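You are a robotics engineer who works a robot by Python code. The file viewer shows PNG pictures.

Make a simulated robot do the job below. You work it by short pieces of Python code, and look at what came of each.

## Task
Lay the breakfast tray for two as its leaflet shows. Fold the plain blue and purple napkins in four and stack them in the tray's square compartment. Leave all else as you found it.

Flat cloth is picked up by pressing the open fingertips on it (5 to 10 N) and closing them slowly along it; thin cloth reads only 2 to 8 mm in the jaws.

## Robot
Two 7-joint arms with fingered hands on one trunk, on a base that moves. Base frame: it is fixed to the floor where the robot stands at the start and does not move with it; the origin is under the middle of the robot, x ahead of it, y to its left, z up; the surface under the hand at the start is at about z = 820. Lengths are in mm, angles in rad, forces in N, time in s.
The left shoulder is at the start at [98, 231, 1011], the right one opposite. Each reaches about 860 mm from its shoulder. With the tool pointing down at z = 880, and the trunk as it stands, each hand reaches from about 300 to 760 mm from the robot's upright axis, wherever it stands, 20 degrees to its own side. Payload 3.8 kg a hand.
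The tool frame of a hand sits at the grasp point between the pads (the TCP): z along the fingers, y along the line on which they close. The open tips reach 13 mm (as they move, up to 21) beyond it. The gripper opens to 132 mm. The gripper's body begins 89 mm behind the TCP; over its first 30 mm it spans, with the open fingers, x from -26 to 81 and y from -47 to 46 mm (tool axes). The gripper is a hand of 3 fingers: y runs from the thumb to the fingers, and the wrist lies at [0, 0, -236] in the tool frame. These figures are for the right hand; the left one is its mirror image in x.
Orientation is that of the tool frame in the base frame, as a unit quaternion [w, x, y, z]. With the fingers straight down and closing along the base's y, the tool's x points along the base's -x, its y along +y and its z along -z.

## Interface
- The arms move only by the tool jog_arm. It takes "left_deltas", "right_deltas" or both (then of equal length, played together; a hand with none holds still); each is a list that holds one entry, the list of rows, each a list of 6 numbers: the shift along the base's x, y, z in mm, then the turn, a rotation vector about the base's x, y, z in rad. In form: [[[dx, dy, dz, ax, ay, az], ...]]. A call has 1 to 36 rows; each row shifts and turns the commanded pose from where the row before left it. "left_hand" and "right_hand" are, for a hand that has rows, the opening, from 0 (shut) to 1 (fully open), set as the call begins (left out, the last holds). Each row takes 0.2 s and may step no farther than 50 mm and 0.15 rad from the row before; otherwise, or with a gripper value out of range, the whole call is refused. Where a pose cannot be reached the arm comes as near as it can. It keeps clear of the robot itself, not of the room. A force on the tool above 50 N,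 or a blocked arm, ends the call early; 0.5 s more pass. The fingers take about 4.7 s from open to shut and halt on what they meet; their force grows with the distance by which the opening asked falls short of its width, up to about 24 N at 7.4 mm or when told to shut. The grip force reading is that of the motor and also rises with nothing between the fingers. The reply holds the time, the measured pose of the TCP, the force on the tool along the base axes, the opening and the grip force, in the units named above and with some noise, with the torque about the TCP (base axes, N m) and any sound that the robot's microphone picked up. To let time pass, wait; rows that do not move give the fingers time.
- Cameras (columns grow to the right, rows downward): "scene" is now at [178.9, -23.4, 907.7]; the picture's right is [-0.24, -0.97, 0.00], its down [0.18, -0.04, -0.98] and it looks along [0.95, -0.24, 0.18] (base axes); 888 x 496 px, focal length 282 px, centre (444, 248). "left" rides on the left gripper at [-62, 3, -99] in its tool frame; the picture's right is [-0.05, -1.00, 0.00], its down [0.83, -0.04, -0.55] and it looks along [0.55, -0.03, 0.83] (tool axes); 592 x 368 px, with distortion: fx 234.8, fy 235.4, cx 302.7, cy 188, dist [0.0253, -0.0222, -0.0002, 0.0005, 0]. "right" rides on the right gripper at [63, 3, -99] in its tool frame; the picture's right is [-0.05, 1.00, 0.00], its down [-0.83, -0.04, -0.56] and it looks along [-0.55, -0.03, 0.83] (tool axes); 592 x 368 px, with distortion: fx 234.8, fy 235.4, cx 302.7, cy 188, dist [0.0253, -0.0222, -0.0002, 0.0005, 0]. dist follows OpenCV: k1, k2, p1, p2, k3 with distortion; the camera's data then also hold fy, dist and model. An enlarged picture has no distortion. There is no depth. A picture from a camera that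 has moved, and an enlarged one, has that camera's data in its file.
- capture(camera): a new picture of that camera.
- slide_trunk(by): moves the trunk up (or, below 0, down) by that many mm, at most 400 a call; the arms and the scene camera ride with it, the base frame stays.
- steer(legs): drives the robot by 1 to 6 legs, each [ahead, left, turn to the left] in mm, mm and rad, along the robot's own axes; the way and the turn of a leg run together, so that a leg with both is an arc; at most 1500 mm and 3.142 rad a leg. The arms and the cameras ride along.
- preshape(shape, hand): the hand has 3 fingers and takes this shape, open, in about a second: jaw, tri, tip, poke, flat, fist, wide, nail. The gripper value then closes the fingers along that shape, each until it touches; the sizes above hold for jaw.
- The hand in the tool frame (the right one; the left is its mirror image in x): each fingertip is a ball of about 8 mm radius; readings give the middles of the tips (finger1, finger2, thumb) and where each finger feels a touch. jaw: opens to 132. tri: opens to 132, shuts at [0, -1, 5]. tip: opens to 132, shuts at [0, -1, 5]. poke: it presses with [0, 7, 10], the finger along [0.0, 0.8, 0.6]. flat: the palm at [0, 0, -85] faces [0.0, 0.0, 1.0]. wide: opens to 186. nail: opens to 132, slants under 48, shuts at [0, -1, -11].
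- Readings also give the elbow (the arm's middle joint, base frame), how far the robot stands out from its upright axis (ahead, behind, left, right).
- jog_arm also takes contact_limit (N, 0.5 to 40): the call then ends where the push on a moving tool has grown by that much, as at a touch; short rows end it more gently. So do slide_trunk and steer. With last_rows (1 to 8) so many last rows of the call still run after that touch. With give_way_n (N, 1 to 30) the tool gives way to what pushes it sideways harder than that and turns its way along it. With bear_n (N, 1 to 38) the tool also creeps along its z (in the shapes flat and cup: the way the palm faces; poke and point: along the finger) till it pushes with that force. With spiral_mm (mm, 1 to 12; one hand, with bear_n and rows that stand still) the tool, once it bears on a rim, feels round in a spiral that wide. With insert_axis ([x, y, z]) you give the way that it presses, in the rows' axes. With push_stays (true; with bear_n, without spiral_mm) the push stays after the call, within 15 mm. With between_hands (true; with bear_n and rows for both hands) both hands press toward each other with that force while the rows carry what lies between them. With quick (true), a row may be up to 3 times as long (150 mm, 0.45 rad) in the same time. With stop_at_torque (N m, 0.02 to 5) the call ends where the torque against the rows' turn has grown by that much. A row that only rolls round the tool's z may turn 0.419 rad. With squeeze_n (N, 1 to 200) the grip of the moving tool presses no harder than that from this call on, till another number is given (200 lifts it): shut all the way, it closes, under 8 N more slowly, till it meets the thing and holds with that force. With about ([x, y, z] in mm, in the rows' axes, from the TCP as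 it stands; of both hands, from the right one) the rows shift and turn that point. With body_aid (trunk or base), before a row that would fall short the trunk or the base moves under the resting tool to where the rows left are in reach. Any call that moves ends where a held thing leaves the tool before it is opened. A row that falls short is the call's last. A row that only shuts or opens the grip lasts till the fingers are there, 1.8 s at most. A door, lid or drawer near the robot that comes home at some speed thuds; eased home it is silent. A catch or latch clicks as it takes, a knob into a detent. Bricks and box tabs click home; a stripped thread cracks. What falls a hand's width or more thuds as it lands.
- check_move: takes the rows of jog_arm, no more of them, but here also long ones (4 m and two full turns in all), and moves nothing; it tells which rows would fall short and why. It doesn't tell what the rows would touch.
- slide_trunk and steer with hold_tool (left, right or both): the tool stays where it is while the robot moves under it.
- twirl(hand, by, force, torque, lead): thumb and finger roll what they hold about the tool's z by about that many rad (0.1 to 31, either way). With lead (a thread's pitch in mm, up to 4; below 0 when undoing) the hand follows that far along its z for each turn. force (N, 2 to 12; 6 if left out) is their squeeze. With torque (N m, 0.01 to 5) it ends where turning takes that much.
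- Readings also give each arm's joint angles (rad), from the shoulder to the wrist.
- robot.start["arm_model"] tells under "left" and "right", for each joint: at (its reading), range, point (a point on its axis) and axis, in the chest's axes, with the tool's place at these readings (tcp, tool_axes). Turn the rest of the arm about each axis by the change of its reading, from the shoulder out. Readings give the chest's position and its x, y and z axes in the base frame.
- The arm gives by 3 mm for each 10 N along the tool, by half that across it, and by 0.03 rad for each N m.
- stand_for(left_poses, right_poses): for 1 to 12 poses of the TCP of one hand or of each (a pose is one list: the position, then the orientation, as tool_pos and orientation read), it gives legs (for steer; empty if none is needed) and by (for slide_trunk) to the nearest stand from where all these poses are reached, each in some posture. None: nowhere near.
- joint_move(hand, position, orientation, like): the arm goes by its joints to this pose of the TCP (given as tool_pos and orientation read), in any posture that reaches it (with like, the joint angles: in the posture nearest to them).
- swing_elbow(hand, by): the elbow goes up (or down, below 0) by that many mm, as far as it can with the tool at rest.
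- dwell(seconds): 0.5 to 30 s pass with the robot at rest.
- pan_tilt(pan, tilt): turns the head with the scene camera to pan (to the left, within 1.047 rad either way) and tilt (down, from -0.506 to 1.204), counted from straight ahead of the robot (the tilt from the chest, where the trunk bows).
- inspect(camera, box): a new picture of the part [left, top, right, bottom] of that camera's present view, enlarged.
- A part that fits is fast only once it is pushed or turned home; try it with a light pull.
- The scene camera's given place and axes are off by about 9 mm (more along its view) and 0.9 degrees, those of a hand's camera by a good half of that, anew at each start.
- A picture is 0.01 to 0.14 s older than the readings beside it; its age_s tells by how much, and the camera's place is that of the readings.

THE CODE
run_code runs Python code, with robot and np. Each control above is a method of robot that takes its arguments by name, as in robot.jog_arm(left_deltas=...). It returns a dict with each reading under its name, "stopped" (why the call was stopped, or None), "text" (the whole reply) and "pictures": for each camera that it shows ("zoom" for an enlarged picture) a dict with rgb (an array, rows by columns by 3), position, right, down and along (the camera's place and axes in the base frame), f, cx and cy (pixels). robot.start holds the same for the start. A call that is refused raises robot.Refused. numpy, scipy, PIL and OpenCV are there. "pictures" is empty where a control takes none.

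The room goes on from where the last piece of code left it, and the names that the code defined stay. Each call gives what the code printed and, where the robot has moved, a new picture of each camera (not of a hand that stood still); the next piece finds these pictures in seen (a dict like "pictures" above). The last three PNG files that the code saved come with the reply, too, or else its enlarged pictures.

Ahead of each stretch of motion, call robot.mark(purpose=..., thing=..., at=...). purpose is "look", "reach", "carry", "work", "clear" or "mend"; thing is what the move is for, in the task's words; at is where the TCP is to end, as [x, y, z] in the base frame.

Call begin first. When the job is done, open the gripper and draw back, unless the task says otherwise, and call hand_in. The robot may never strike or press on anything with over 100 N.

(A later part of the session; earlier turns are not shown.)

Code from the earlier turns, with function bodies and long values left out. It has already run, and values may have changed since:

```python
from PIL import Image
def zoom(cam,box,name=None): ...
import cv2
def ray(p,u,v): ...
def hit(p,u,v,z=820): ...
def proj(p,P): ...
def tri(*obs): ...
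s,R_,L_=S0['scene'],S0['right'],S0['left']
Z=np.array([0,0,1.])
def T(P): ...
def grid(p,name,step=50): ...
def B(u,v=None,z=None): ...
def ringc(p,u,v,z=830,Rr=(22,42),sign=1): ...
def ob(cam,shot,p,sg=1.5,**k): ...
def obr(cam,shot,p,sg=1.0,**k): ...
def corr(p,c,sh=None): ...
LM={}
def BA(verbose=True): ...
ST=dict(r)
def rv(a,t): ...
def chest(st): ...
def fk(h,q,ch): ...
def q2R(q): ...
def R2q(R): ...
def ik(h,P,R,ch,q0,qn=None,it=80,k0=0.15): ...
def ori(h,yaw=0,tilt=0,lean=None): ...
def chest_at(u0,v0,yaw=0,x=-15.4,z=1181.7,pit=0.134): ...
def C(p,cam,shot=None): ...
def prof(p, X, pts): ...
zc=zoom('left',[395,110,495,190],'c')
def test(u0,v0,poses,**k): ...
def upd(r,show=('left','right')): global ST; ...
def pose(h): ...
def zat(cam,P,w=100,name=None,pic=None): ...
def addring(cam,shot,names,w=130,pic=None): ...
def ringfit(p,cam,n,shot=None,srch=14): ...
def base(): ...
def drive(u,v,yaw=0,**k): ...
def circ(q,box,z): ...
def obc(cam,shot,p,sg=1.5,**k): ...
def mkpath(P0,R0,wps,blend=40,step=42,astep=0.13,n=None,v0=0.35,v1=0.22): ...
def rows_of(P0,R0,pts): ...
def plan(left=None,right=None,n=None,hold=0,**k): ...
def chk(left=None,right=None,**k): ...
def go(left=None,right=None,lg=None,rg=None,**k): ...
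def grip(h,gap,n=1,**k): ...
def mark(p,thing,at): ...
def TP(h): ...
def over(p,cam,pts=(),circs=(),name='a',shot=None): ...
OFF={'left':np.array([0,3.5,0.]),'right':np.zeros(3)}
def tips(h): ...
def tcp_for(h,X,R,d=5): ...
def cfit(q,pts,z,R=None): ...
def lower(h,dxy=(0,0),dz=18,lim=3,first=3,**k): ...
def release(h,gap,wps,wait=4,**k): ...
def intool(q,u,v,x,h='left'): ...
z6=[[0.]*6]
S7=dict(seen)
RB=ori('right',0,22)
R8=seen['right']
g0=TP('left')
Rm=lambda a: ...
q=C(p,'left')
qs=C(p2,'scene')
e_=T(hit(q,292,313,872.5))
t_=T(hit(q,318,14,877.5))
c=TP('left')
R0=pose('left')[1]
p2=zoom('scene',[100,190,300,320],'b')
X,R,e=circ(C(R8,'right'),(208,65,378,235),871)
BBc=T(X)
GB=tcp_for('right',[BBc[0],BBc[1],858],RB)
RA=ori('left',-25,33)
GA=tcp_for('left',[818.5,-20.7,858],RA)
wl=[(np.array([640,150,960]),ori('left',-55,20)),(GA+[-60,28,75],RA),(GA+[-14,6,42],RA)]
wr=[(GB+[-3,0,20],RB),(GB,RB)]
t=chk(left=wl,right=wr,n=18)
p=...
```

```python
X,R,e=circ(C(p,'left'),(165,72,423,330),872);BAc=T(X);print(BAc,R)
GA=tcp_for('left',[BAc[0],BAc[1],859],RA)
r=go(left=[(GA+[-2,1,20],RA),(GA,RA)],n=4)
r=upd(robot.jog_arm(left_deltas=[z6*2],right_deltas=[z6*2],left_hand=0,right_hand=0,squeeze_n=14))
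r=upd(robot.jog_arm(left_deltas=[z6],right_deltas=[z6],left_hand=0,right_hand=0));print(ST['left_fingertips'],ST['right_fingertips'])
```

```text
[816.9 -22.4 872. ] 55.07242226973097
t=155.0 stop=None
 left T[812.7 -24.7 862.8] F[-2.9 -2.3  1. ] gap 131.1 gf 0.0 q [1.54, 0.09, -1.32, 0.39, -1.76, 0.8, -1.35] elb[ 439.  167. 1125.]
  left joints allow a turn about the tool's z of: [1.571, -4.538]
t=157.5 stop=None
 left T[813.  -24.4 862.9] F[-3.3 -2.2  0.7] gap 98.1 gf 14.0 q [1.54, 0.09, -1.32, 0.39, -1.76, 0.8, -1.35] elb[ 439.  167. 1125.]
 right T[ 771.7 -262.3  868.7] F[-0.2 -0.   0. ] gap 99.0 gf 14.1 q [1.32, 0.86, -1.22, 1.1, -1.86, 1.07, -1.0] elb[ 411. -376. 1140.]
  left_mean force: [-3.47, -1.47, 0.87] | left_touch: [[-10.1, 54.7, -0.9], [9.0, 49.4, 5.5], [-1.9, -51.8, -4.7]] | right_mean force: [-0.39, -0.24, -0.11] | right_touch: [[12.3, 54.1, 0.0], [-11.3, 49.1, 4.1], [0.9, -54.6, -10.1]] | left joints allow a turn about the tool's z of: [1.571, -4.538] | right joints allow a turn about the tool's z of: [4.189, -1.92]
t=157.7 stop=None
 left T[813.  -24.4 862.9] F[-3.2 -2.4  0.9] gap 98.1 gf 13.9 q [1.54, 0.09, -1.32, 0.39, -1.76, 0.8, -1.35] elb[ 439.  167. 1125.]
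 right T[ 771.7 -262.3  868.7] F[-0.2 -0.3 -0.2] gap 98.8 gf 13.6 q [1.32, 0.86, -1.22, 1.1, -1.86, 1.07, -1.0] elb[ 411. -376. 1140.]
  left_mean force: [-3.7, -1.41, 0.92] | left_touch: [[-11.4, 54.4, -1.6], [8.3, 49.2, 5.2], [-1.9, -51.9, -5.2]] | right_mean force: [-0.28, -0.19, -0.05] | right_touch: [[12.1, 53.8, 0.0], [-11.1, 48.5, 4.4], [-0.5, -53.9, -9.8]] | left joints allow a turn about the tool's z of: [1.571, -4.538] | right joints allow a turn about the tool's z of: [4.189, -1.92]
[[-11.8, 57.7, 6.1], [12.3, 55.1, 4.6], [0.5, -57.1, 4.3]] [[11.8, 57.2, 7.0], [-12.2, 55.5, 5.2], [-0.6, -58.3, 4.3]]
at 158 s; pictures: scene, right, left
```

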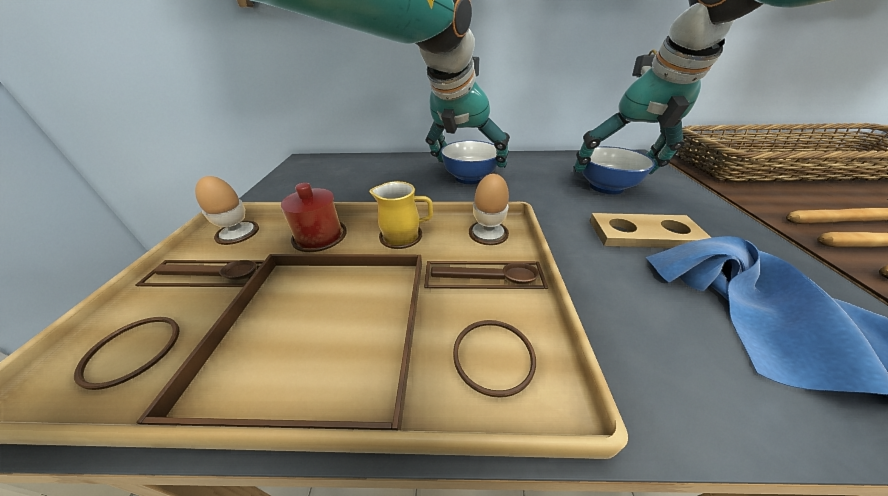

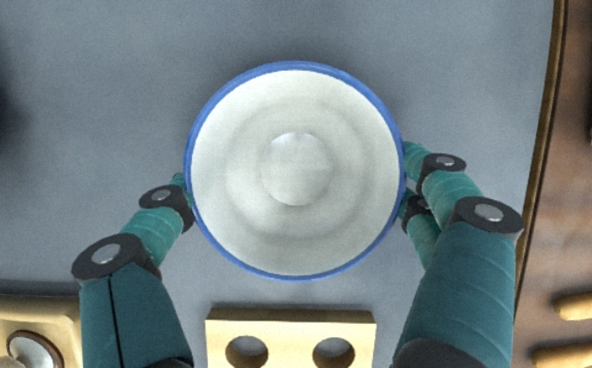

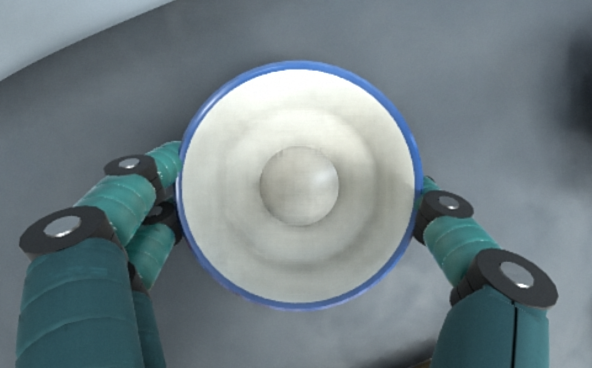

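```python
gl=TP('left');gr=TP('right');qs=C(seen['scene'],'scene')
XA,R,e=circ(C(seen['left'],'left'),(176,60,424,312),872);XB,R2,e=circ(C(seen['right'],'right'),(183,61,406,281),871);print(T(XA),R,T(XB),R2)
rl=cfit(C(S7['left'],'left'),[(304,203),(333,178),(333,232),(313,185),(313,224),(352,184),(352,224)],827);print(rl)
pr=zat('scene',LM['rBR'],170);uv,X,R,c_=ringfit(pr,'scene','rBR');print(T(X),R);rr=T(X)
pl=zat('scene',LM['rBL'],170);uv,X,R,c_=ringfit(pl,'scene','rBL');print(T(X),R)
RA2=ori('left',-80,33);RB2=ori('right',68,22)
offl=T(rv(Z,np.radians(-55))@B((T(XA)-gl)*[1,1,0]));offr=T(rv(Z,np.radians(68))@B((T(XB)-gr)*[1,1,0]))
HL=np.r_[[448,301],gl[2]+20]-offl;HR=np.r_[[444,-17],gr[2]+20]-offr
wl=[(gl+[-10,3,45],RA),(gl+[-65,25,116],ori('left',-30,33)),(np.array([560,170,gl[2]+118]),ori('left',-60,33)),(HL+[8,-10,55],RA2),(HL,RA2)]
wr=[(gr+[-8,0,62],RB),(np.array([560,-215,gr[2]+68]),ori('right',30,22)),(HR+[4,-30,55],RB2),(HR,RB2)]
t=chk(left=wl,right=wr,blend=35,step=34)
if 'every row' in t:
    mark('carry','bowls',HL-[0,0,13]);r=go(left=wl,right=wr,blend=35,step=34)
    pl=zat('scene',LM['rBL']+[0,0,20],220,'a');pr=zat('scene',LM['rBR']+[0,0,20],220,'b')
```

```text
[816.5 -22.5 872. ] 54.45149709171796 [ 772.7 -260.   871. ] 54.45244392801992
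(array([446. , 303.5, 827. ]), 34.3, 1.1)
[442.8 -18.5 826.5] 31.67750897536223
[445.9 302.  828. ] 32.65994666916974
21 rows: every row is in reach
left fingertips at the last pose, as now bent (base frame): [[561.0, 171.0, 885.0], [559.0, 192.0, 872.0], [447.0, 190.0, 879.0]]
right fingertips at the last pose, as now bent (base frame): [[484.0, -147.0, 888.0], [468.0, -163.0, 880.0], [382.0, -89.0, 885.0]]
t=162.4 stop=None
 left T[444.4 302.8 882.2] F[-1.2 -1.2 -1.6] gap 97.5 gf 13.7 q [0.94, 1.7, -1.27, 2.13, -1.09, 0.69, -2.67] elb[ 208.  573. 1230.]
 right T[445.5 -19.  888.4] F[-0.2 -0.3 -1.4] gap 98.8 gf 13.7 q [1.26, 0.92, -1.29, 2.28, -2.01, 1.16, -1.1] elb[ 395. -399. 1134.]
  left_touch: [[-10.9, 53.6, -4.0], [9.2, 48.6, 4.3], [-2.1, -51.3, -6.6]] | right_touch: [[12.0, 54.2, 1.6], [-10.2, 49.0, 4.2], [-0.3, -54.1, -9.7]] | left joints allow a turn about the tool's z of: [0.349, -5.76] | right joints allow a turn about the tool's z of: [4.712, -3.316]
at 162 s; pictures: scene, right, left, a.png, b.png
```

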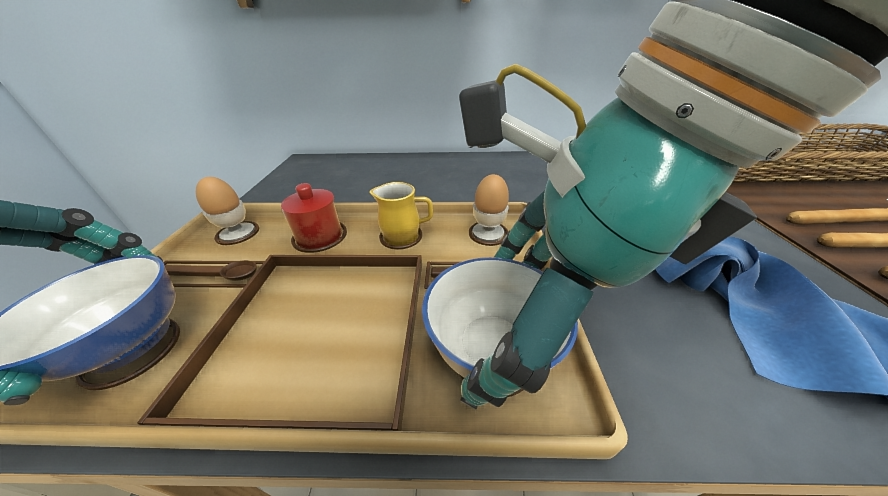

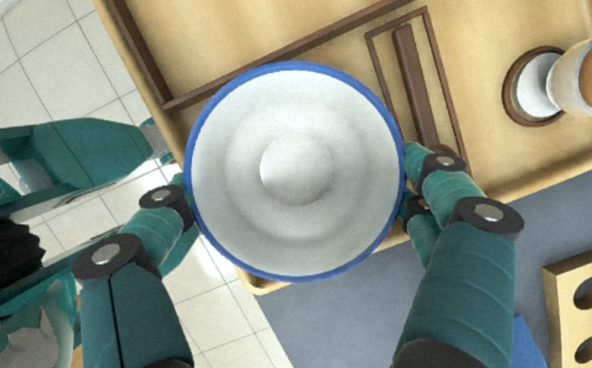

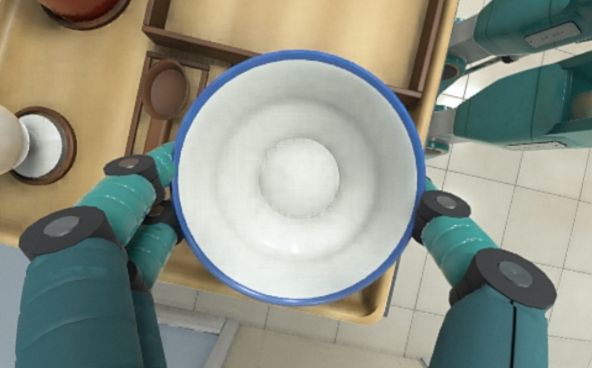

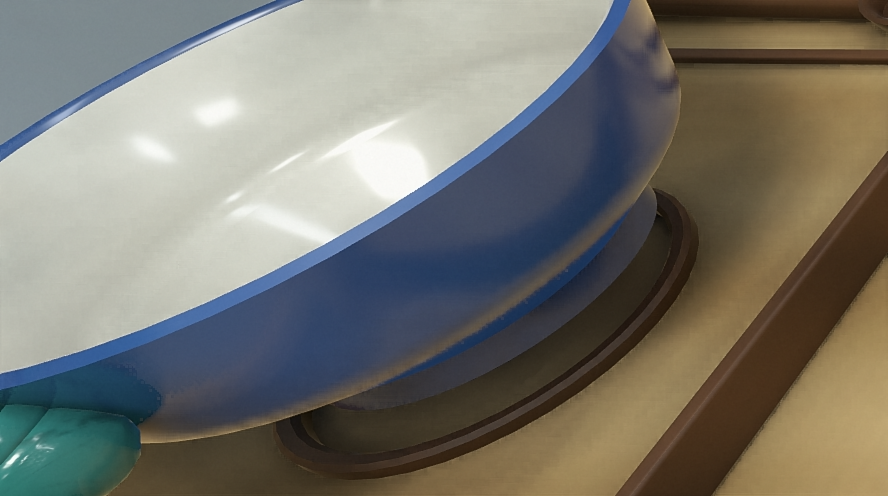

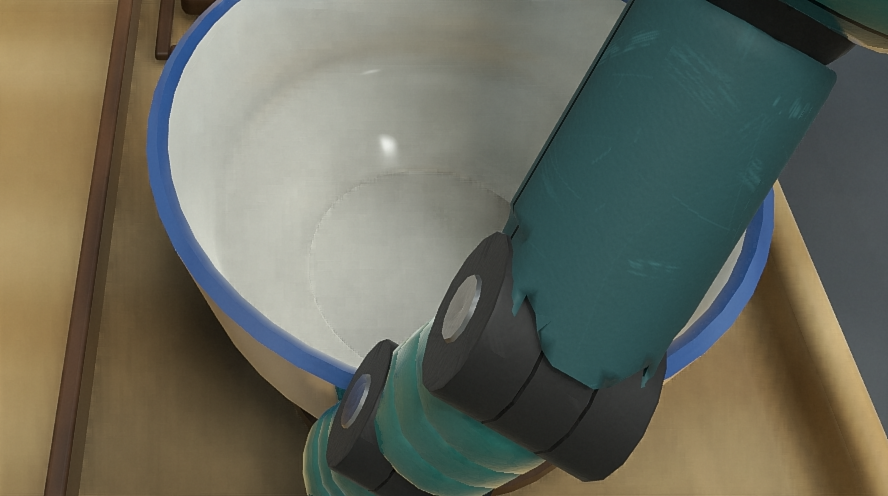

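```python
q=C(pl,'scene')
print('L ring',cfit(q,[(275,435),(300,467),(360,479),(440,466),(530,425),(610,365),(670,305),(699,245),(685,205)],825))
for z in(835,837,839): print('L foot',cfit(q,[(345,408),(400,408),(460,388),(540,345),(600,295),(645,240),(657,205)],z))
q=C(seen['left'],'left');X,R,e=circ(q,(171,49,426,306),892);print('L rim',T(X),R);X,R,e=circ(q,(259,138,340,219),846);print('L inner',T(X),R)
pz=zat('left',LM['rCL'],120);uv,X,R,c_=ringfit(pz,'left','rCL');print('rCL',T(X),R,'-> rBL',T(X+LM['rBL']-LM['rCL']))
print('slot corner',T(hit(q,207,68,828.5)),T(hit(q,149,54,828.5)))
q=C(pr,'scene');print('R rim',cfit(q,[(147,135),(160,60),(200,12),(165,240),(200,290),(270,355),(330,383),(700,358),(750,305),(775,215)],890.5))
print('R inner',cfit(q,[(310,262),(330,200),(380,175),(430,171),(490,187),(325,320),(355,355)],846))
q=C(seen['right'],'right');X,R,e=circ(q,(184,61,407,282),890.5);print('R rim hand',T(X),R)
print('slot',[T(hit(q,*uv,828.5)) for uv in[(368,37),(425,9)]],T(LM['sR_nl']),T(LM['sR_fl']),T(LM['rBR']))
pz=zat('right',LM['rCR'],120);uv,X,R,c_=ringfit(pz,'right','rCR');print('rCR',T(X),R,'-> rBR',T(X+LM['rBR']-LM['rCR']))
```

```text
L ring (array([447.8, 307.7, 825. ]), 35.7, 0.7)
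L foot (array([451.3, 307.7, 835. ]), 30.0, 0.8)
L foot (array([449.9, 305. , 837. ]), 29.7, 0.8)
L foot (array([448.6, 302.4, 839. ]), 29.4, 0.8)
L rim [449.4 296.9 892. ] 55.38530842237393
L inner [449.4 295.6 846. ] 25.522010735328028
rCL [628.6 312.6 827.1] 24.306027510529205 -> rBL [448.9 301.1 828. ]
slot corner [528.2 234.3 828.5] [568.8 233.8 828.5]
R rim (array([444.5, -15.3, 890.5]), 55.0, 0.6)
R inner (array([444.1, -16.1, 846. ]), 25.2, 0.8)
R rim hand [444.2 -17.7 890.5] 54.875861600386195
slot [array([522.8,  42.1, 828.5]), array([562.6,  42. , 828.5])] [527.2  44.6 828.4] [566.1  44.7 828.9] [447.8 -19.2 826.5]
rCR [618.4 -34.3 827.4] 22.155772145808577 -> rBR [437.5 -20.5 826.5]
at 162 s; pictures: 345_zoom.png, 347_zoom.png
```

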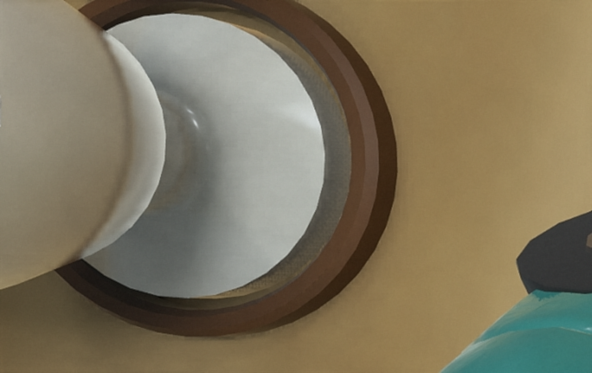

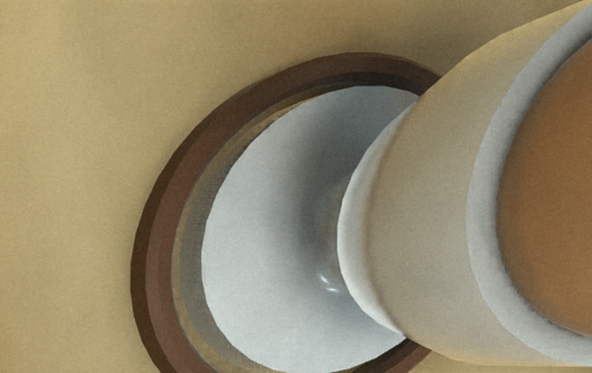

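```python
r=lower('left',(-1.3,3.8),20);print(TP('left')[2]-gl[2])
r=lower('right',(-1,-3.2),20);print(TP('right')[2]-gr[2])
pl=zat('scene',LM['rBL']+[0,0,20],220,'a');pr=zat('scene',LM['rBR']+[0,0,20],220,'b')
```

```text
t=164.3 stop=stopped in row 7 (left hand): the force on the tool changed by as much as was asked; the commanded pose now lies on the row's line, as far along as the tool got
 left T[443.9 306.3 870.9] F[-1.5 -1.7 -1. ] gap 96.8 gf 13.9 q [0.96, 1.7, -1.34, 2.11, -1.08, 0.66, -2.7] elb[ 212.  573. 1228.]
  left_touch: [[-10.5, 54.1, -2.5], [9.4, 47.8, 5.4], [-2.2, -51.0, -5.9]] | right_touch: [[12.3, 54.0, 0.8], [-10.8, 48.7, 3.3], [0.1, -52.6, -10.5]] | left joints allow a turn about the tool's z of: [0.349, -6.109] | stopped in row 7 (left hand): the force on the tool changed by as much as was asked; the commanded pose now lies on the row's line, as far along as the tool got
8.0
t=166.2 stop=stopped in row 7 (right hand): the force on the tool changed by as much as was asked; the commanded pose now lies on the row's line, as far along as the tool got
 right T[444.9 -21.8 876.8] F[-0.1 -0.6 -1.2] gap 98.1 gf 14.0 q [1.24, 0.92, -1.3, 2.28, -2.04, 1.15, -1.11] elb[ 393. -400. 1126.]
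  left_touch: [[-10.8, 53.9, -2.8], [8.8, 47.2, 5.3], [-2.1, -50.7, -5.8]] | right_touch: [[12.3, 54.0, 0.9], [-11.1, 48.3, 4.3], [0.6, -53.9, -10.2]] | right joints allow a turn about the tool's z of: [4.712, -3.142] | stopped in row 7 (right hand): the force on the tool changed by as much as was asked; the commanded pose now lies on the row's line, as far along as the tool got
8.099999999999909
at 166 s; pictures: scene, right, left, a.png, b.png
```

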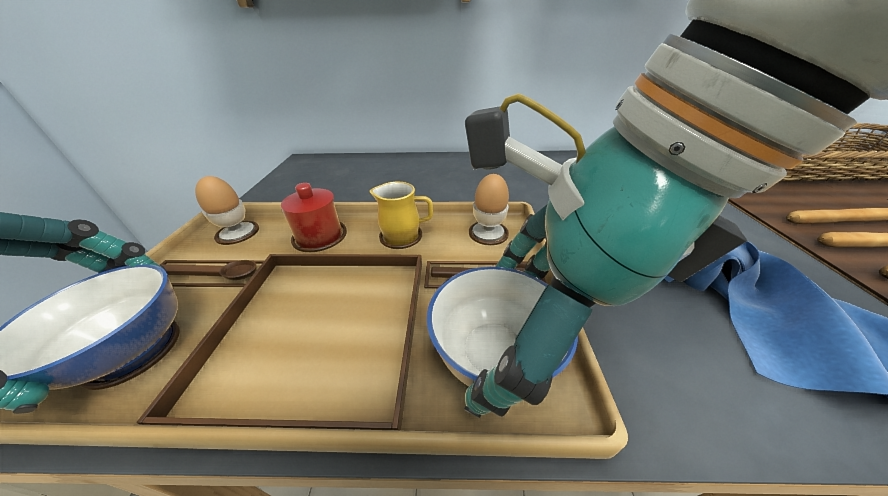

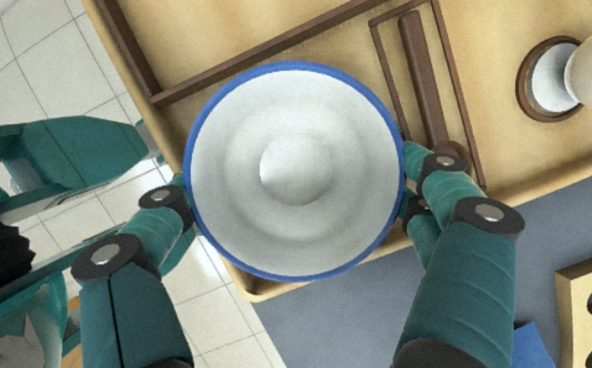

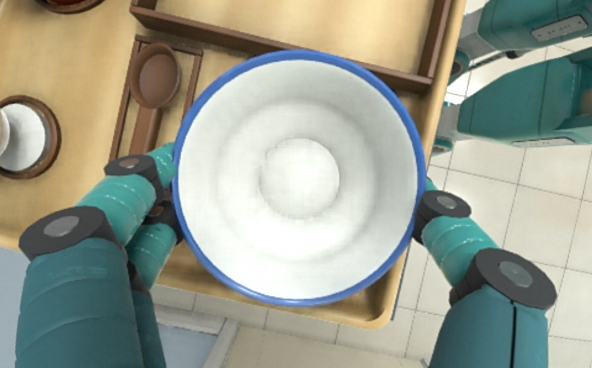

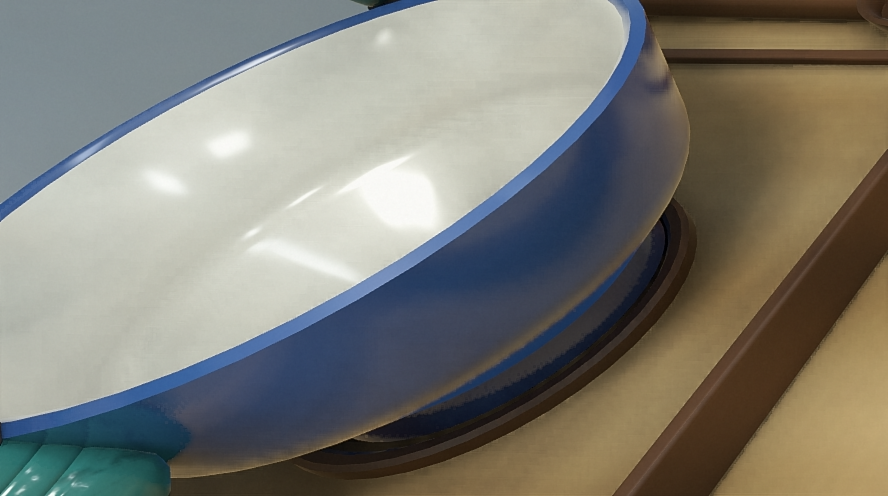

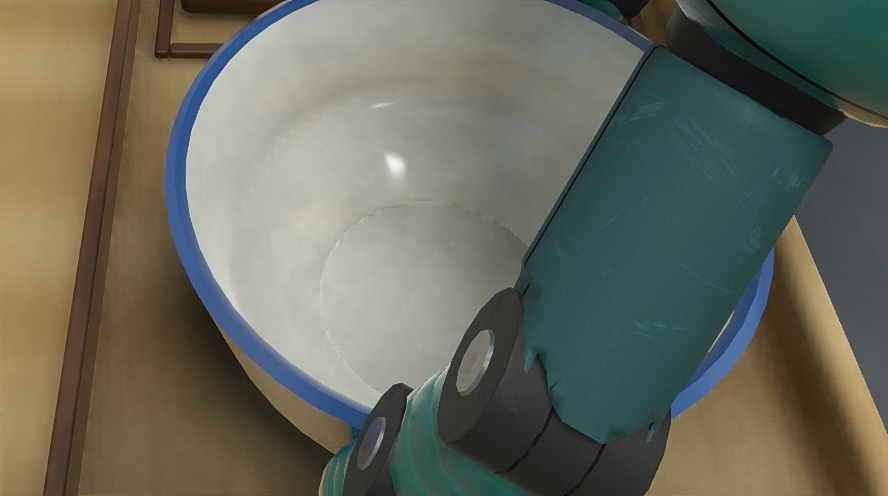

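```python
cl=TP('left');cr=TP('right')
mark('clear','bowls',cl+[0,0,90])
r=upd(robot.jog_arm(left_deltas=[z6*3],right_deltas=[z6*3],left_hand=124/132,right_hand=124/132))
wl=[(cl+[0,0,50],RA2),(cl+[25,-10,100],ori('left',-50,20))];wr=[(cr+[0,0,50],RB2),(cr+[30,-70,105],ori('right',45,15))]
t=chk(left=wl,right=wr,blend=25)
if 'every row' in t: r=go(left=wl,right=wr,blend=25)
```

```text
t=167.9 stop=None
 left T[443.9 306.5 871.2] F[-1.3 -1.4  0.1] gap 123.9 gf 0.1 q [0.96, 1.7, -1.34, 2.11, -1.08, 0.66, -2.7] elb[ 212.  573. 1228.]
 right T[444.9 -21.8 876.8] F[-0.  -0.2 -0.2] gap 123.6 gf 0.0 q [1.24, 0.92, -1.3, 2.28, -2.04, 1.15, -1.11] elb[ 393. -400. 1126.]
  left_mean force: [-1.55, -1.09, -0.53] | right_mean force: [-0.45, -0.31, -0.36] | left joints allow a turn about the tool's z of: [0.349, -6.109] | right joints allow a turn about the tool's z of: [4.712, -3.142]
9 rows: every row is in reach
left fingertips at the last pose, as now bent (base frame): [[594.0, 196.0, 970.0], [584.0, 216.0, 961.0], [463.0, 144.0, 967.0]]
right fingertips at the last pose, as now bent (base frame): [[487.0, -255.0, 980.0], [467.0, -267.0, 974.0], [404.0, -141.0, 978.0]]
t=170.0 stop=None
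 left T[468.9 296.1 971.1] F[-1.2 -1.5  0.1] gap 123.9 gf 0.0 q [1.22, 1.74, -1.16, 2.34, -1.49, 0.98, -1.54] elb[ 213.  565. 1262.]
 right T[475.4 -91.9 982. ] F[-0.  -0.2 -0.1] gap 123.6 gf 0.0 q [1.43, 1.11, -1.13, 2.3, -1.7, 1.38, -0.84] elb[ 378. -430. 1206.]
  left joints allow a turn about the tool's z of: [1.396, -4.538] | right joints allow a turn about the tool's z of: [3.84, -2.094]
at 170 s; pictures: scene, right, left
```

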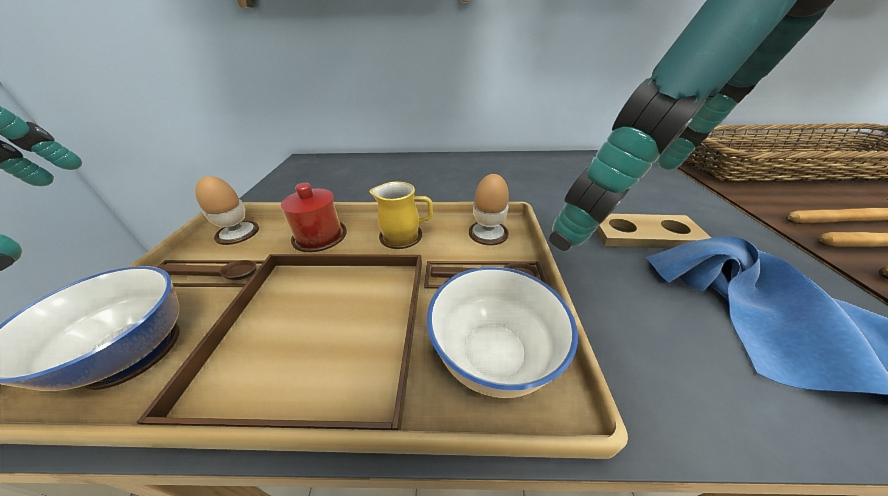

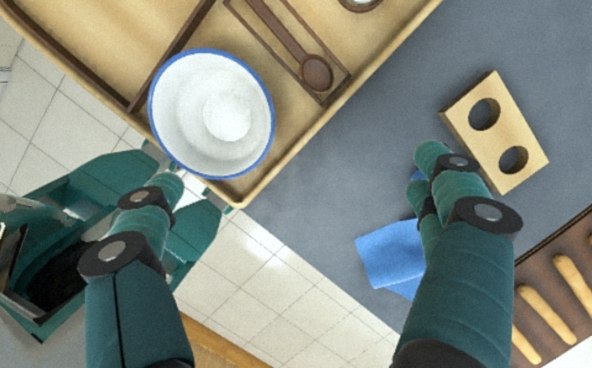

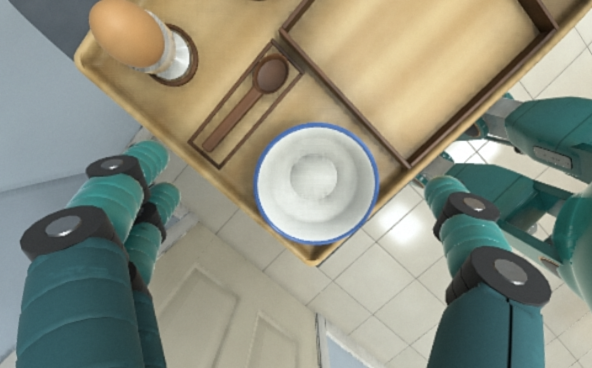

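```python
S9=dict(seen)
n1=zoom('scene',[630,215,888,410],'a');n2=zoom('scene',[635,225,785,315],'b')
Image.fromarray(np.hstack([cv2.resize(R_['rgb'][90:250,105:300],None,fx=3,fy=3,interpolation=cv2.INTER_CUBIC),cv2.resize(S7['right']['rgb'][180:340,270:465],None,fx=3,fy=3,interpolation=cv2.INTER_CUBIC)])).save('c.png')
q=C(zc,'left','L1')
for n,uv,z in[('C1',(143,251),819),('C2',(397,268),819),('a',(203,46),822),('b',(181,97),822),('c',(298,73),819),('d',(227,316),825),('e',(356,251),819)]: print(n,T(hit(q,*uv,z)))
q=C(R_,'right','R0')
for n,uv,z in[('C1',(277,141),819),('C2',(120,117),819),('C2b',(123,143),819),('a',(274,229),822),('b',(279,210),822),('d',(208,104),825)]: print(n,T(hit(q,*uv,z)))
```

```text
C1 [ 429.1 -235.9  819. ]
C2 [ 469.5 -421.   819. ]
a [ 575.  -221.9  822. ]
b [ 538.3 -220.1  822. ]
c [ 577.5 -295.4  819. ]
d [ 401.5 -310.2  825. ]
e [ 472.6 -386.7  819. ]
C1 [ 432.6 -236.7  819. ]
C2 [ 438.5 -417.4  819. ]
C2b [ 471.8 -421.2  819. ]
a [ 577.5 -221.8  822. ]
b [ 538.  -219.4  822. ]
d [ 402. -316.  825.]
at 170 s; pictures: a.png, b.png, c.png
```

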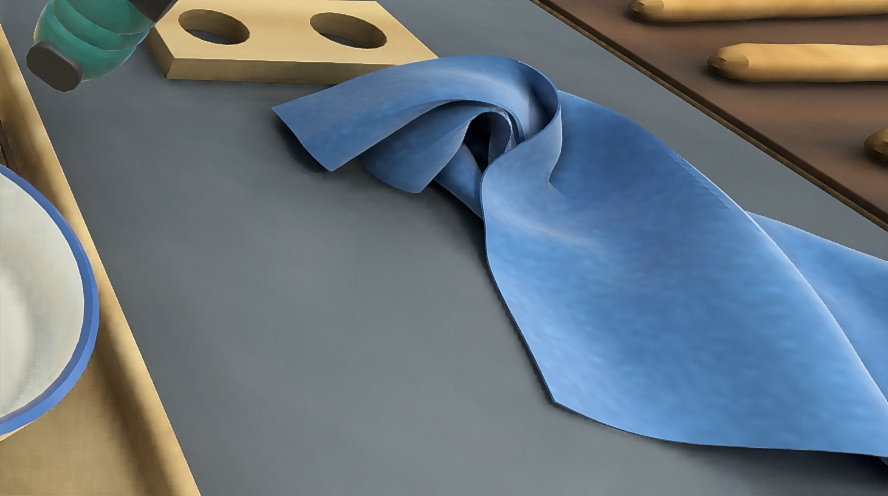

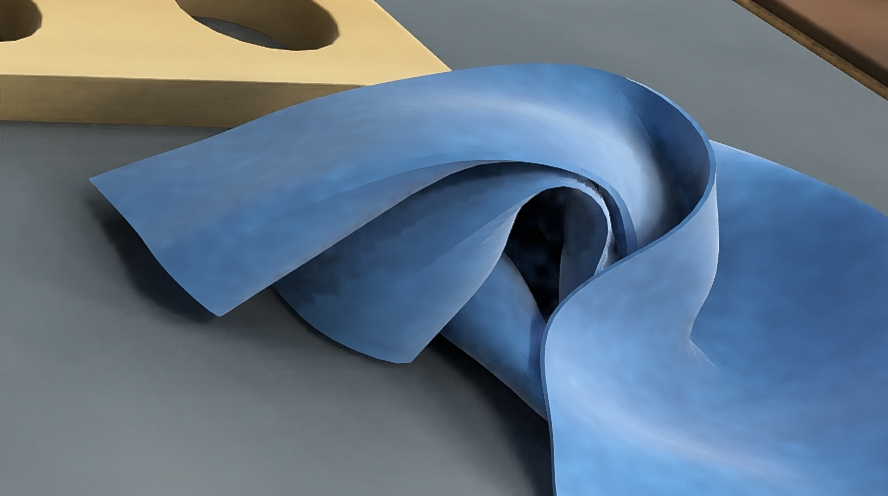

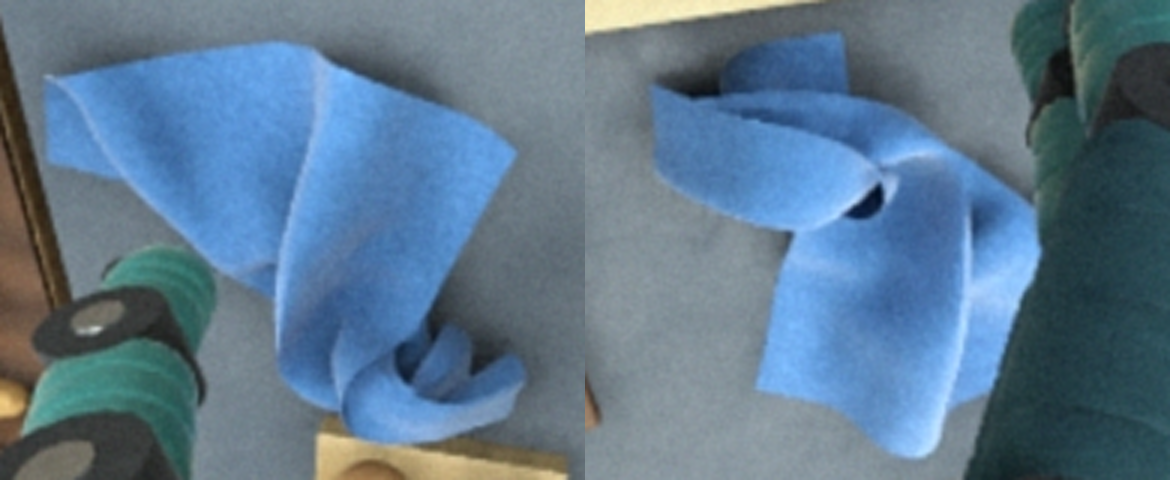

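```python
mark('reach','blue napkin',[416,10,971])
drive(55,-265)
n1=zoom('scene',[300,170,640,420],'a')
```

```text
t=173.0 stop=None
 left T[414.6   9.8 971. ] F[-1.  -1.7  0.3] gap 123.9 gf 0.1 q [1.22, 1.74, -1.16, 2.34, -1.49, 0.98, -1.54] elb[ 159.  281. 1262.]
 right T[ 421.1 -378.7  982. ] F[-0.6 -0.2 -0.5] gap 123.6 gf 0.0 q [1.43, 1.11, -1.13, 2.3, -1.7, 1.38, -0.85] elb[ 325. -715. 1206.]
base [58.16, -264.758, 0.002]
at 173 s; pictures: scene, right, left, a.png
```

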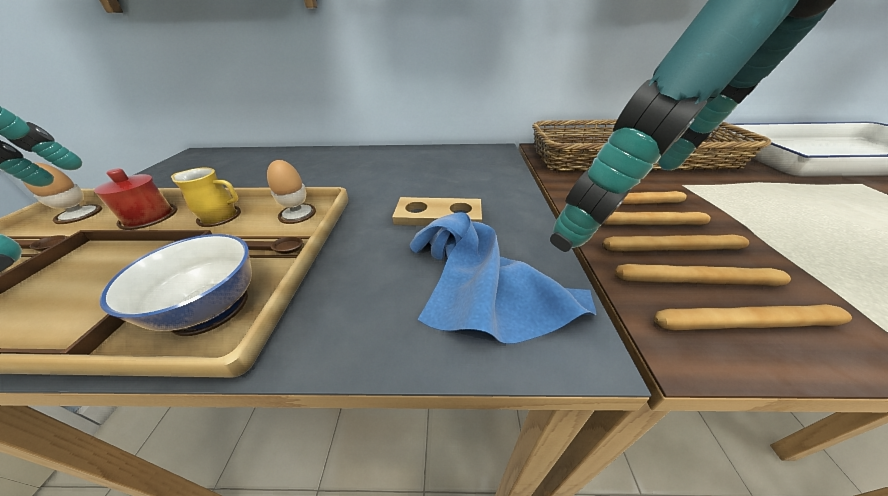

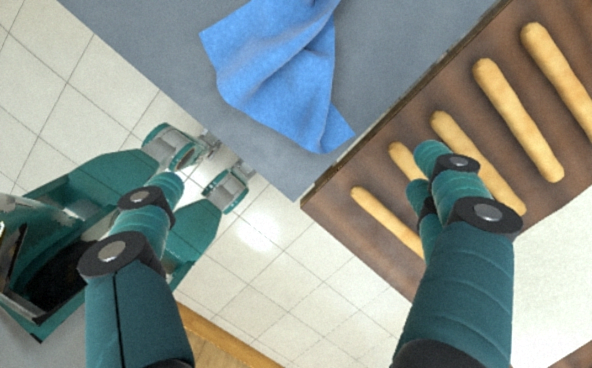

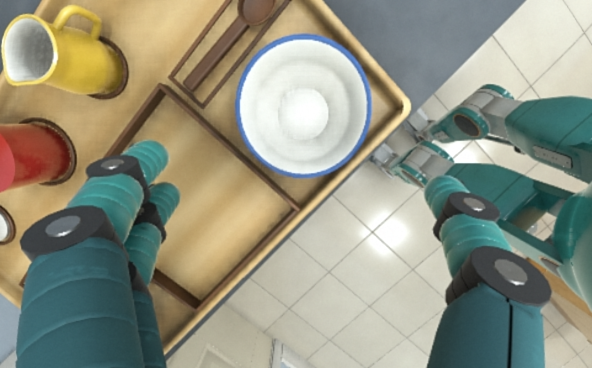

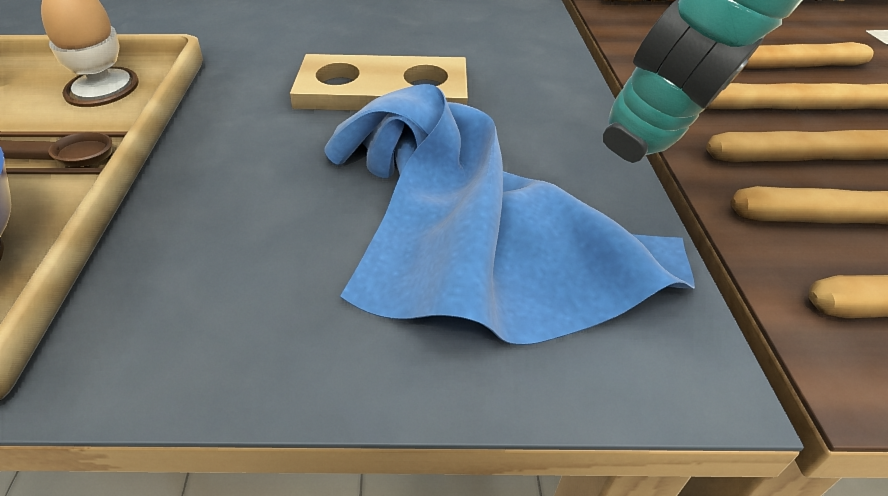

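```python
S10=dict(seen);m1=zoom('right',[180,0,380,170],'a');m2=zoom('scene',[520,260,620,340],'b')
qs=C(n1,'scene');qr=C(m1,'right')
for n,uv in dict(C1=(341,297),e1=(385,317),e2=(515,344),C2=(684,238),f=(695,289),l1=(382,215),C3=(324,150),tabR=(801,450),tabL=(0,446),tabR2=(660,183),tray=(205,64),boardNL=(291,108),boardNR=(467,103)).items(): print(n,T(hit(qs,*uv,818)))
```

```text
C1 [ 432.2 -234.9  818. ]
e1 [ 420.1 -257.5  818. ]
e2 [ 405.1 -318.7  818. ]
C2 [ 471.5 -423.1  818. ]
f [ 436.5 -414.9  818. ]
l1 [ 491.1 -254.2  818. ]
C3 [ 554.  -213.2  818. ]
tabR [ 357.4 -424.3  818. ]
tabL [ 358.2 -100.8  818. ]
tabR2 [ 517.8 -426.5  818. ]
tray [674.7 -98.5 818. ]
boardNL [ 605.8 -182.7  818. ]
boardNR [ 610.3 -315.5  818. ]
at 173 s; pictures: a.png, b.png
```

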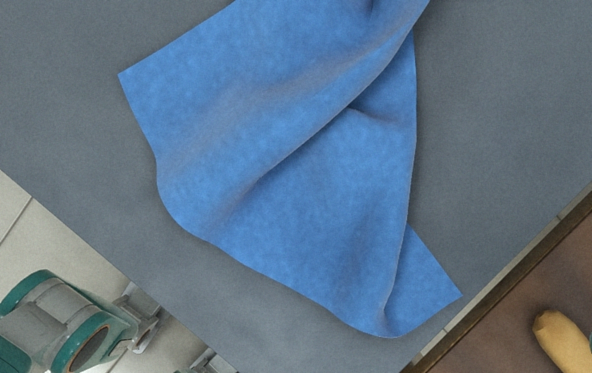

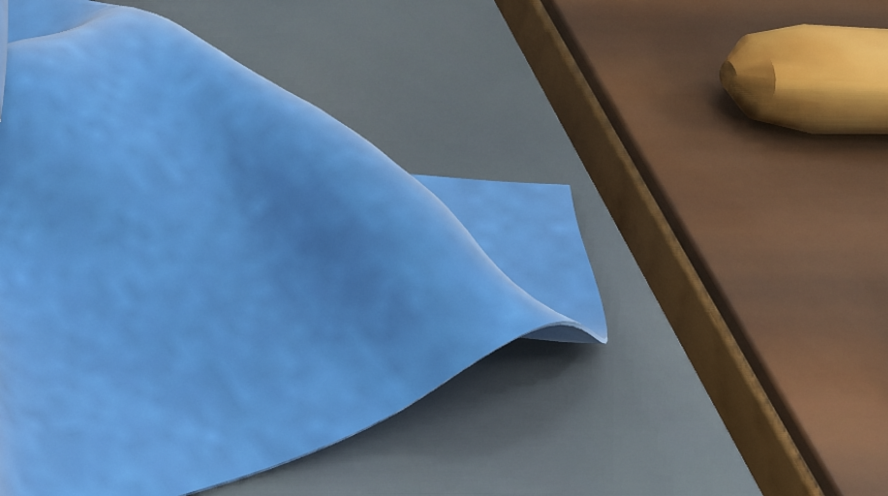

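```python
def hd(a): a=np.radians(a);return np.array([np.cos(a),np.sin(a),0])
C1=np.array([431,-236,0.]);PL=C1+30*hd(-21)+22*hd(-111);RL=ori('left',69,0);GL=tcp_for('left',PL+[0,0,843],RL);print(GL)
RRt=ori('right',-90,0)
wl=[(np.array([440,-150,950]),ori('left',25,6)),(GL+[0,10,50],RL),(GL,RL)]
wr=[(np.array([440,-470,960]),ori('right',-40,5)),(np.array([440,-480,915]),RRt)]
t=chk(left=wl,right=wr,n=18)
if 'every row' in t:
    mark('reach','blue napkin',GL-[0,0,12]);r=go(left=wl,right=wr,lg=32,rg=32,n=18)
    p=zoom('left',[150,40,460,280]);over(p,'left',tips('left'),[],'a');p2=zat('scene',B(PL+[0,0,830]),200);over(p2,'scene',tips('left'),[],'b')
```

```text
[ 454.4 -268.5  848. ]
21 rows: every row is in reach
left fingertips at the last pose, as now bent (base frame): [[328.0, -319.0, 843.0], [314.0, -338.0, 842.0], [437.0, -409.0, 844.0]]
right fingertips at the last pose, as now bent (base frame): [[243.0, -565.0, 910.0], [249.0, -541.0, 910.0], [383.0, -587.0, 911.0]]
t=177.7 stop=None
 left T[ 454.8 -267.8  848.3] F[ 0.5 -0.6 -0.1] gap 31.9 gf 0.1 q [1.39, 0.5, -1.32, 1.68, -1.82, 1.49, 1.09] elb[ 393.   23. 1115.]
 right T[ 440.6 -478.9  914.4] F[ 0.1 -0.4  0.2] gap 31.9 gf 0.1 q [1.26, 1.18, -1.15, 2.09, -1.66, 1.49, 1.18] elb[ 298. -742. 1176.]
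  left joints allow a turn about the tool's z of: [4.014, -2.094] | right joints allow a turn about the tool's z of: [1.745, -4.189]
at 178 s; pictures: scene, right, left, a.png, b.png
```

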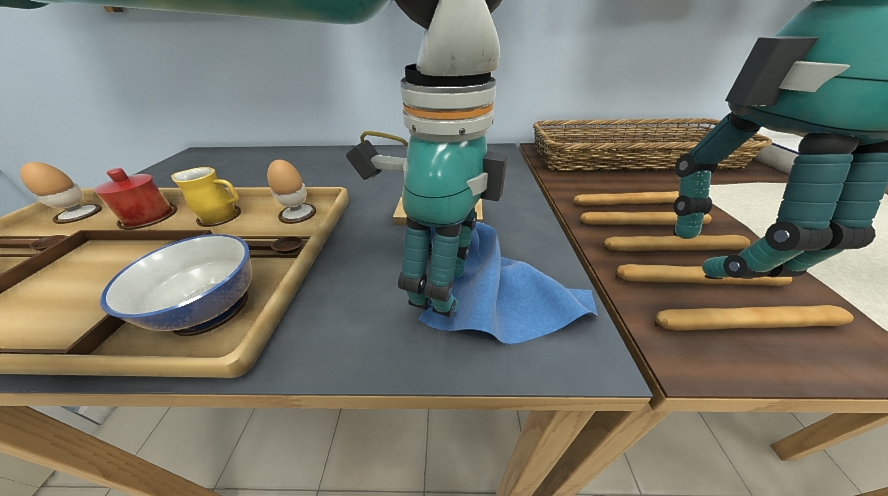

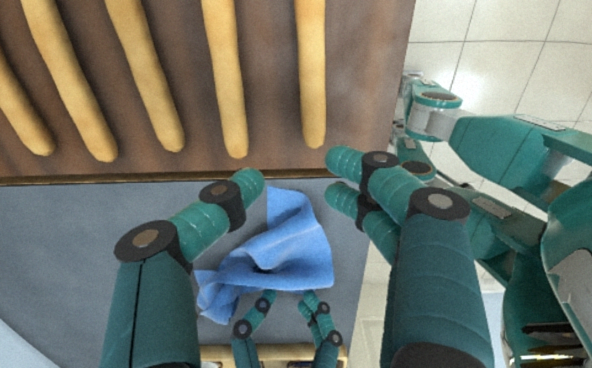

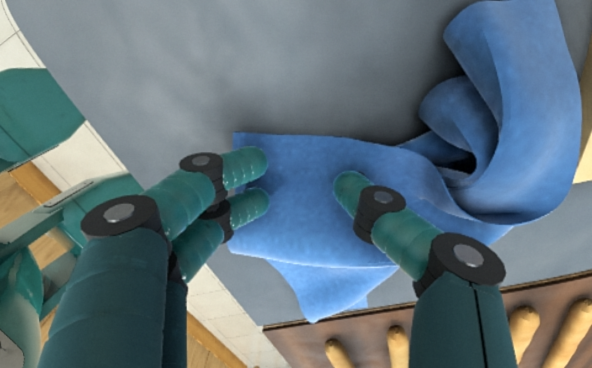

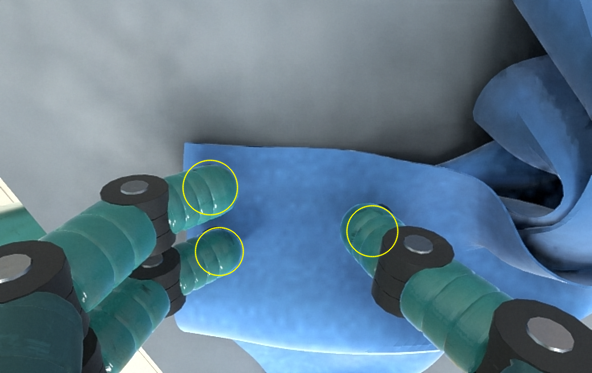

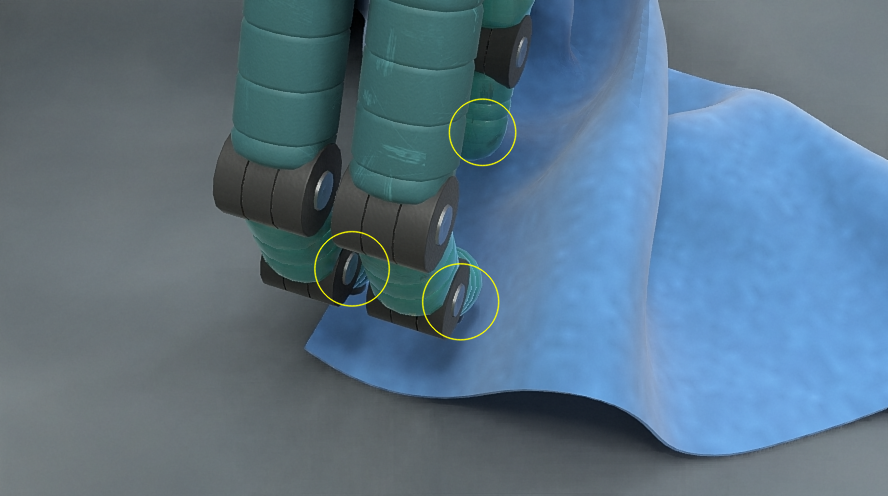

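```python
q=C(p,'left');P,R=pose('left')
cor=hit(q,184,143,821);print(T(cor),R.T@(cor-P)-OFF['left'],R.T@(hit(q,380,155,823)-P)-OFF['left'],ST['left_fingertips'])
r=upd(robot.jog_arm(left_deltas=[[[0,0,-6,0,0,0]]+z6*6],bear_n=6),show=['left'])
p0=zoom('left',[150,40,460,280],'c')
r=upd(robot.jog_arm(left_deltas=[z6*6],bear_n=6,left_hand=0,squeeze_n=200),show=['left']);print(ST['left_fingertips'])
p=zoom('left',[150,40,460,280],'a');p2=zat('scene',B(PL+[0,0,830]),200,'b')
```

```text
[ 422.7 -238.   821. ] [-16.3  37.1  27.4] [-16.6 -29.3  25.3] [[-12.2, 24.1, 4.2], [12.3, 23.1, 5.6], [0.0, -25.8, 3.8]]
t=179.6 stop=None
 left T[ 455.2 -268.6  835. ] F[-0.3 -0.5  8.1] gap 32.1 gf 0.0 q [1.37, 0.49, -1.33, 1.67, -1.84, 1.47, 1.09] elb[ 391.   22. 1108.]
  left_mean force: [0.46, -0.25, 4.31] | right_mean force: [-0.01, -0.32, 0.1] | left joints allow a turn about the tool's z of: [4.014, -2.269]
t=182.8 stop=None
 left T[ 454.9 -268.6  835. ] F[ 0.3 -1.2  4.9] gap 0.0 gf 24.1 q [1.37, 0.49, -1.33, 1.67, -1.84, 1.47, 1.09] elb[ 391.   22. 1108.]
  left_mean force: [0.05, -0.78, 5.5] | right_mean force: [0.01, -0.31, 0.1] | left joints allow a turn about the tool's z of: [4.014, -2.269]
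[[-11.9, 2.3, 4.3], [12.0, 1.6, 4.9], [-0.1, -6.8, 3.9]]
at 183 s; pictures: scene, left, c.png, a.png, b.png
```

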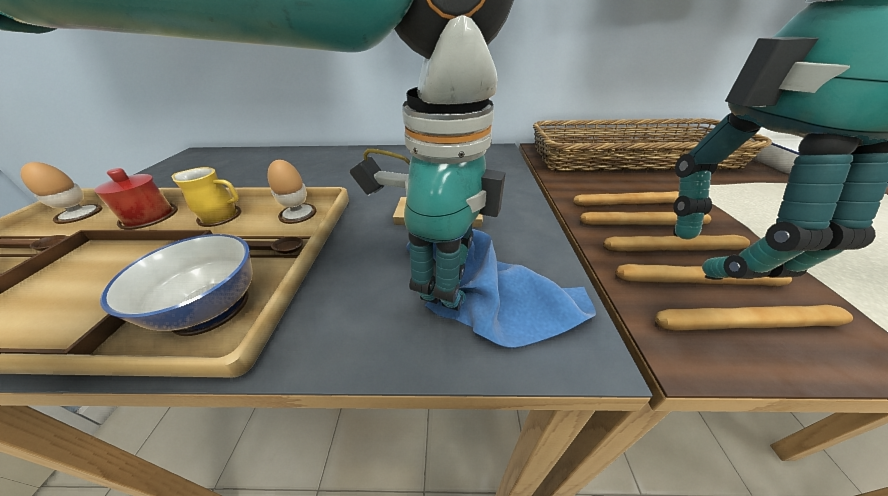

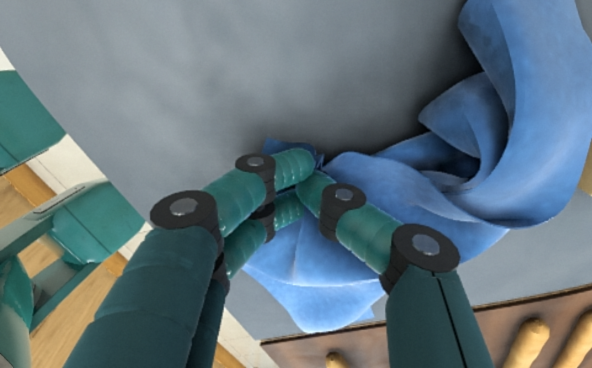

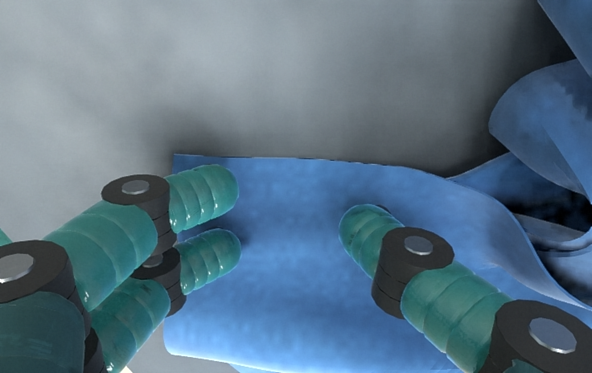

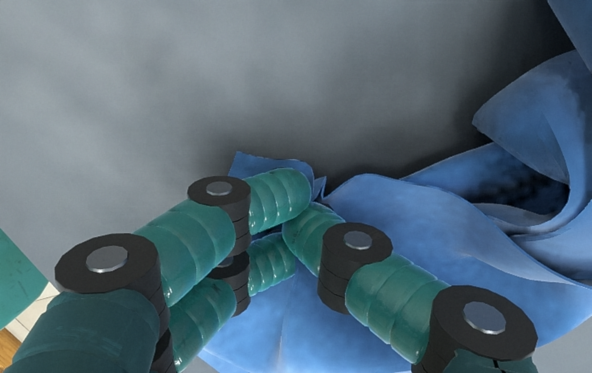

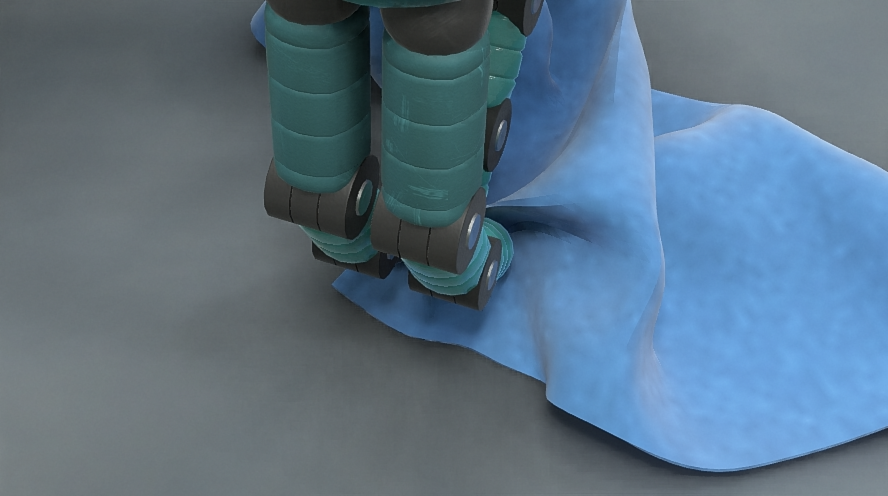

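```python
c=TP('left');mark('work','blue napkin',c+[-10,30,40])
r=go(left=[(c+[0,0,18],RL),(c+[-5,15,40],RL)],n=6)
p=zoom('left',[150,40,460,280],'a');p2=zat('scene',B(PL+[0,-20,850]),240,'b');p3=zoom('right',[180,220,380,368],'c')
```

```text
t=184.3 stop=None
 left T[ 449.8 -253.1  873.2] F[ 0.2 -0.6  0.1] gap 0.0 gf 23.6 q [1.41, 0.56, -1.28, 1.76, -1.78, 1.53, 1.11] elb[ 393.   39. 1129.]
  left joints allow a turn about the tool's z of: [4.014, -2.094]
at 184 s; pictures: scene, left, a.png, b.png, c.png
```

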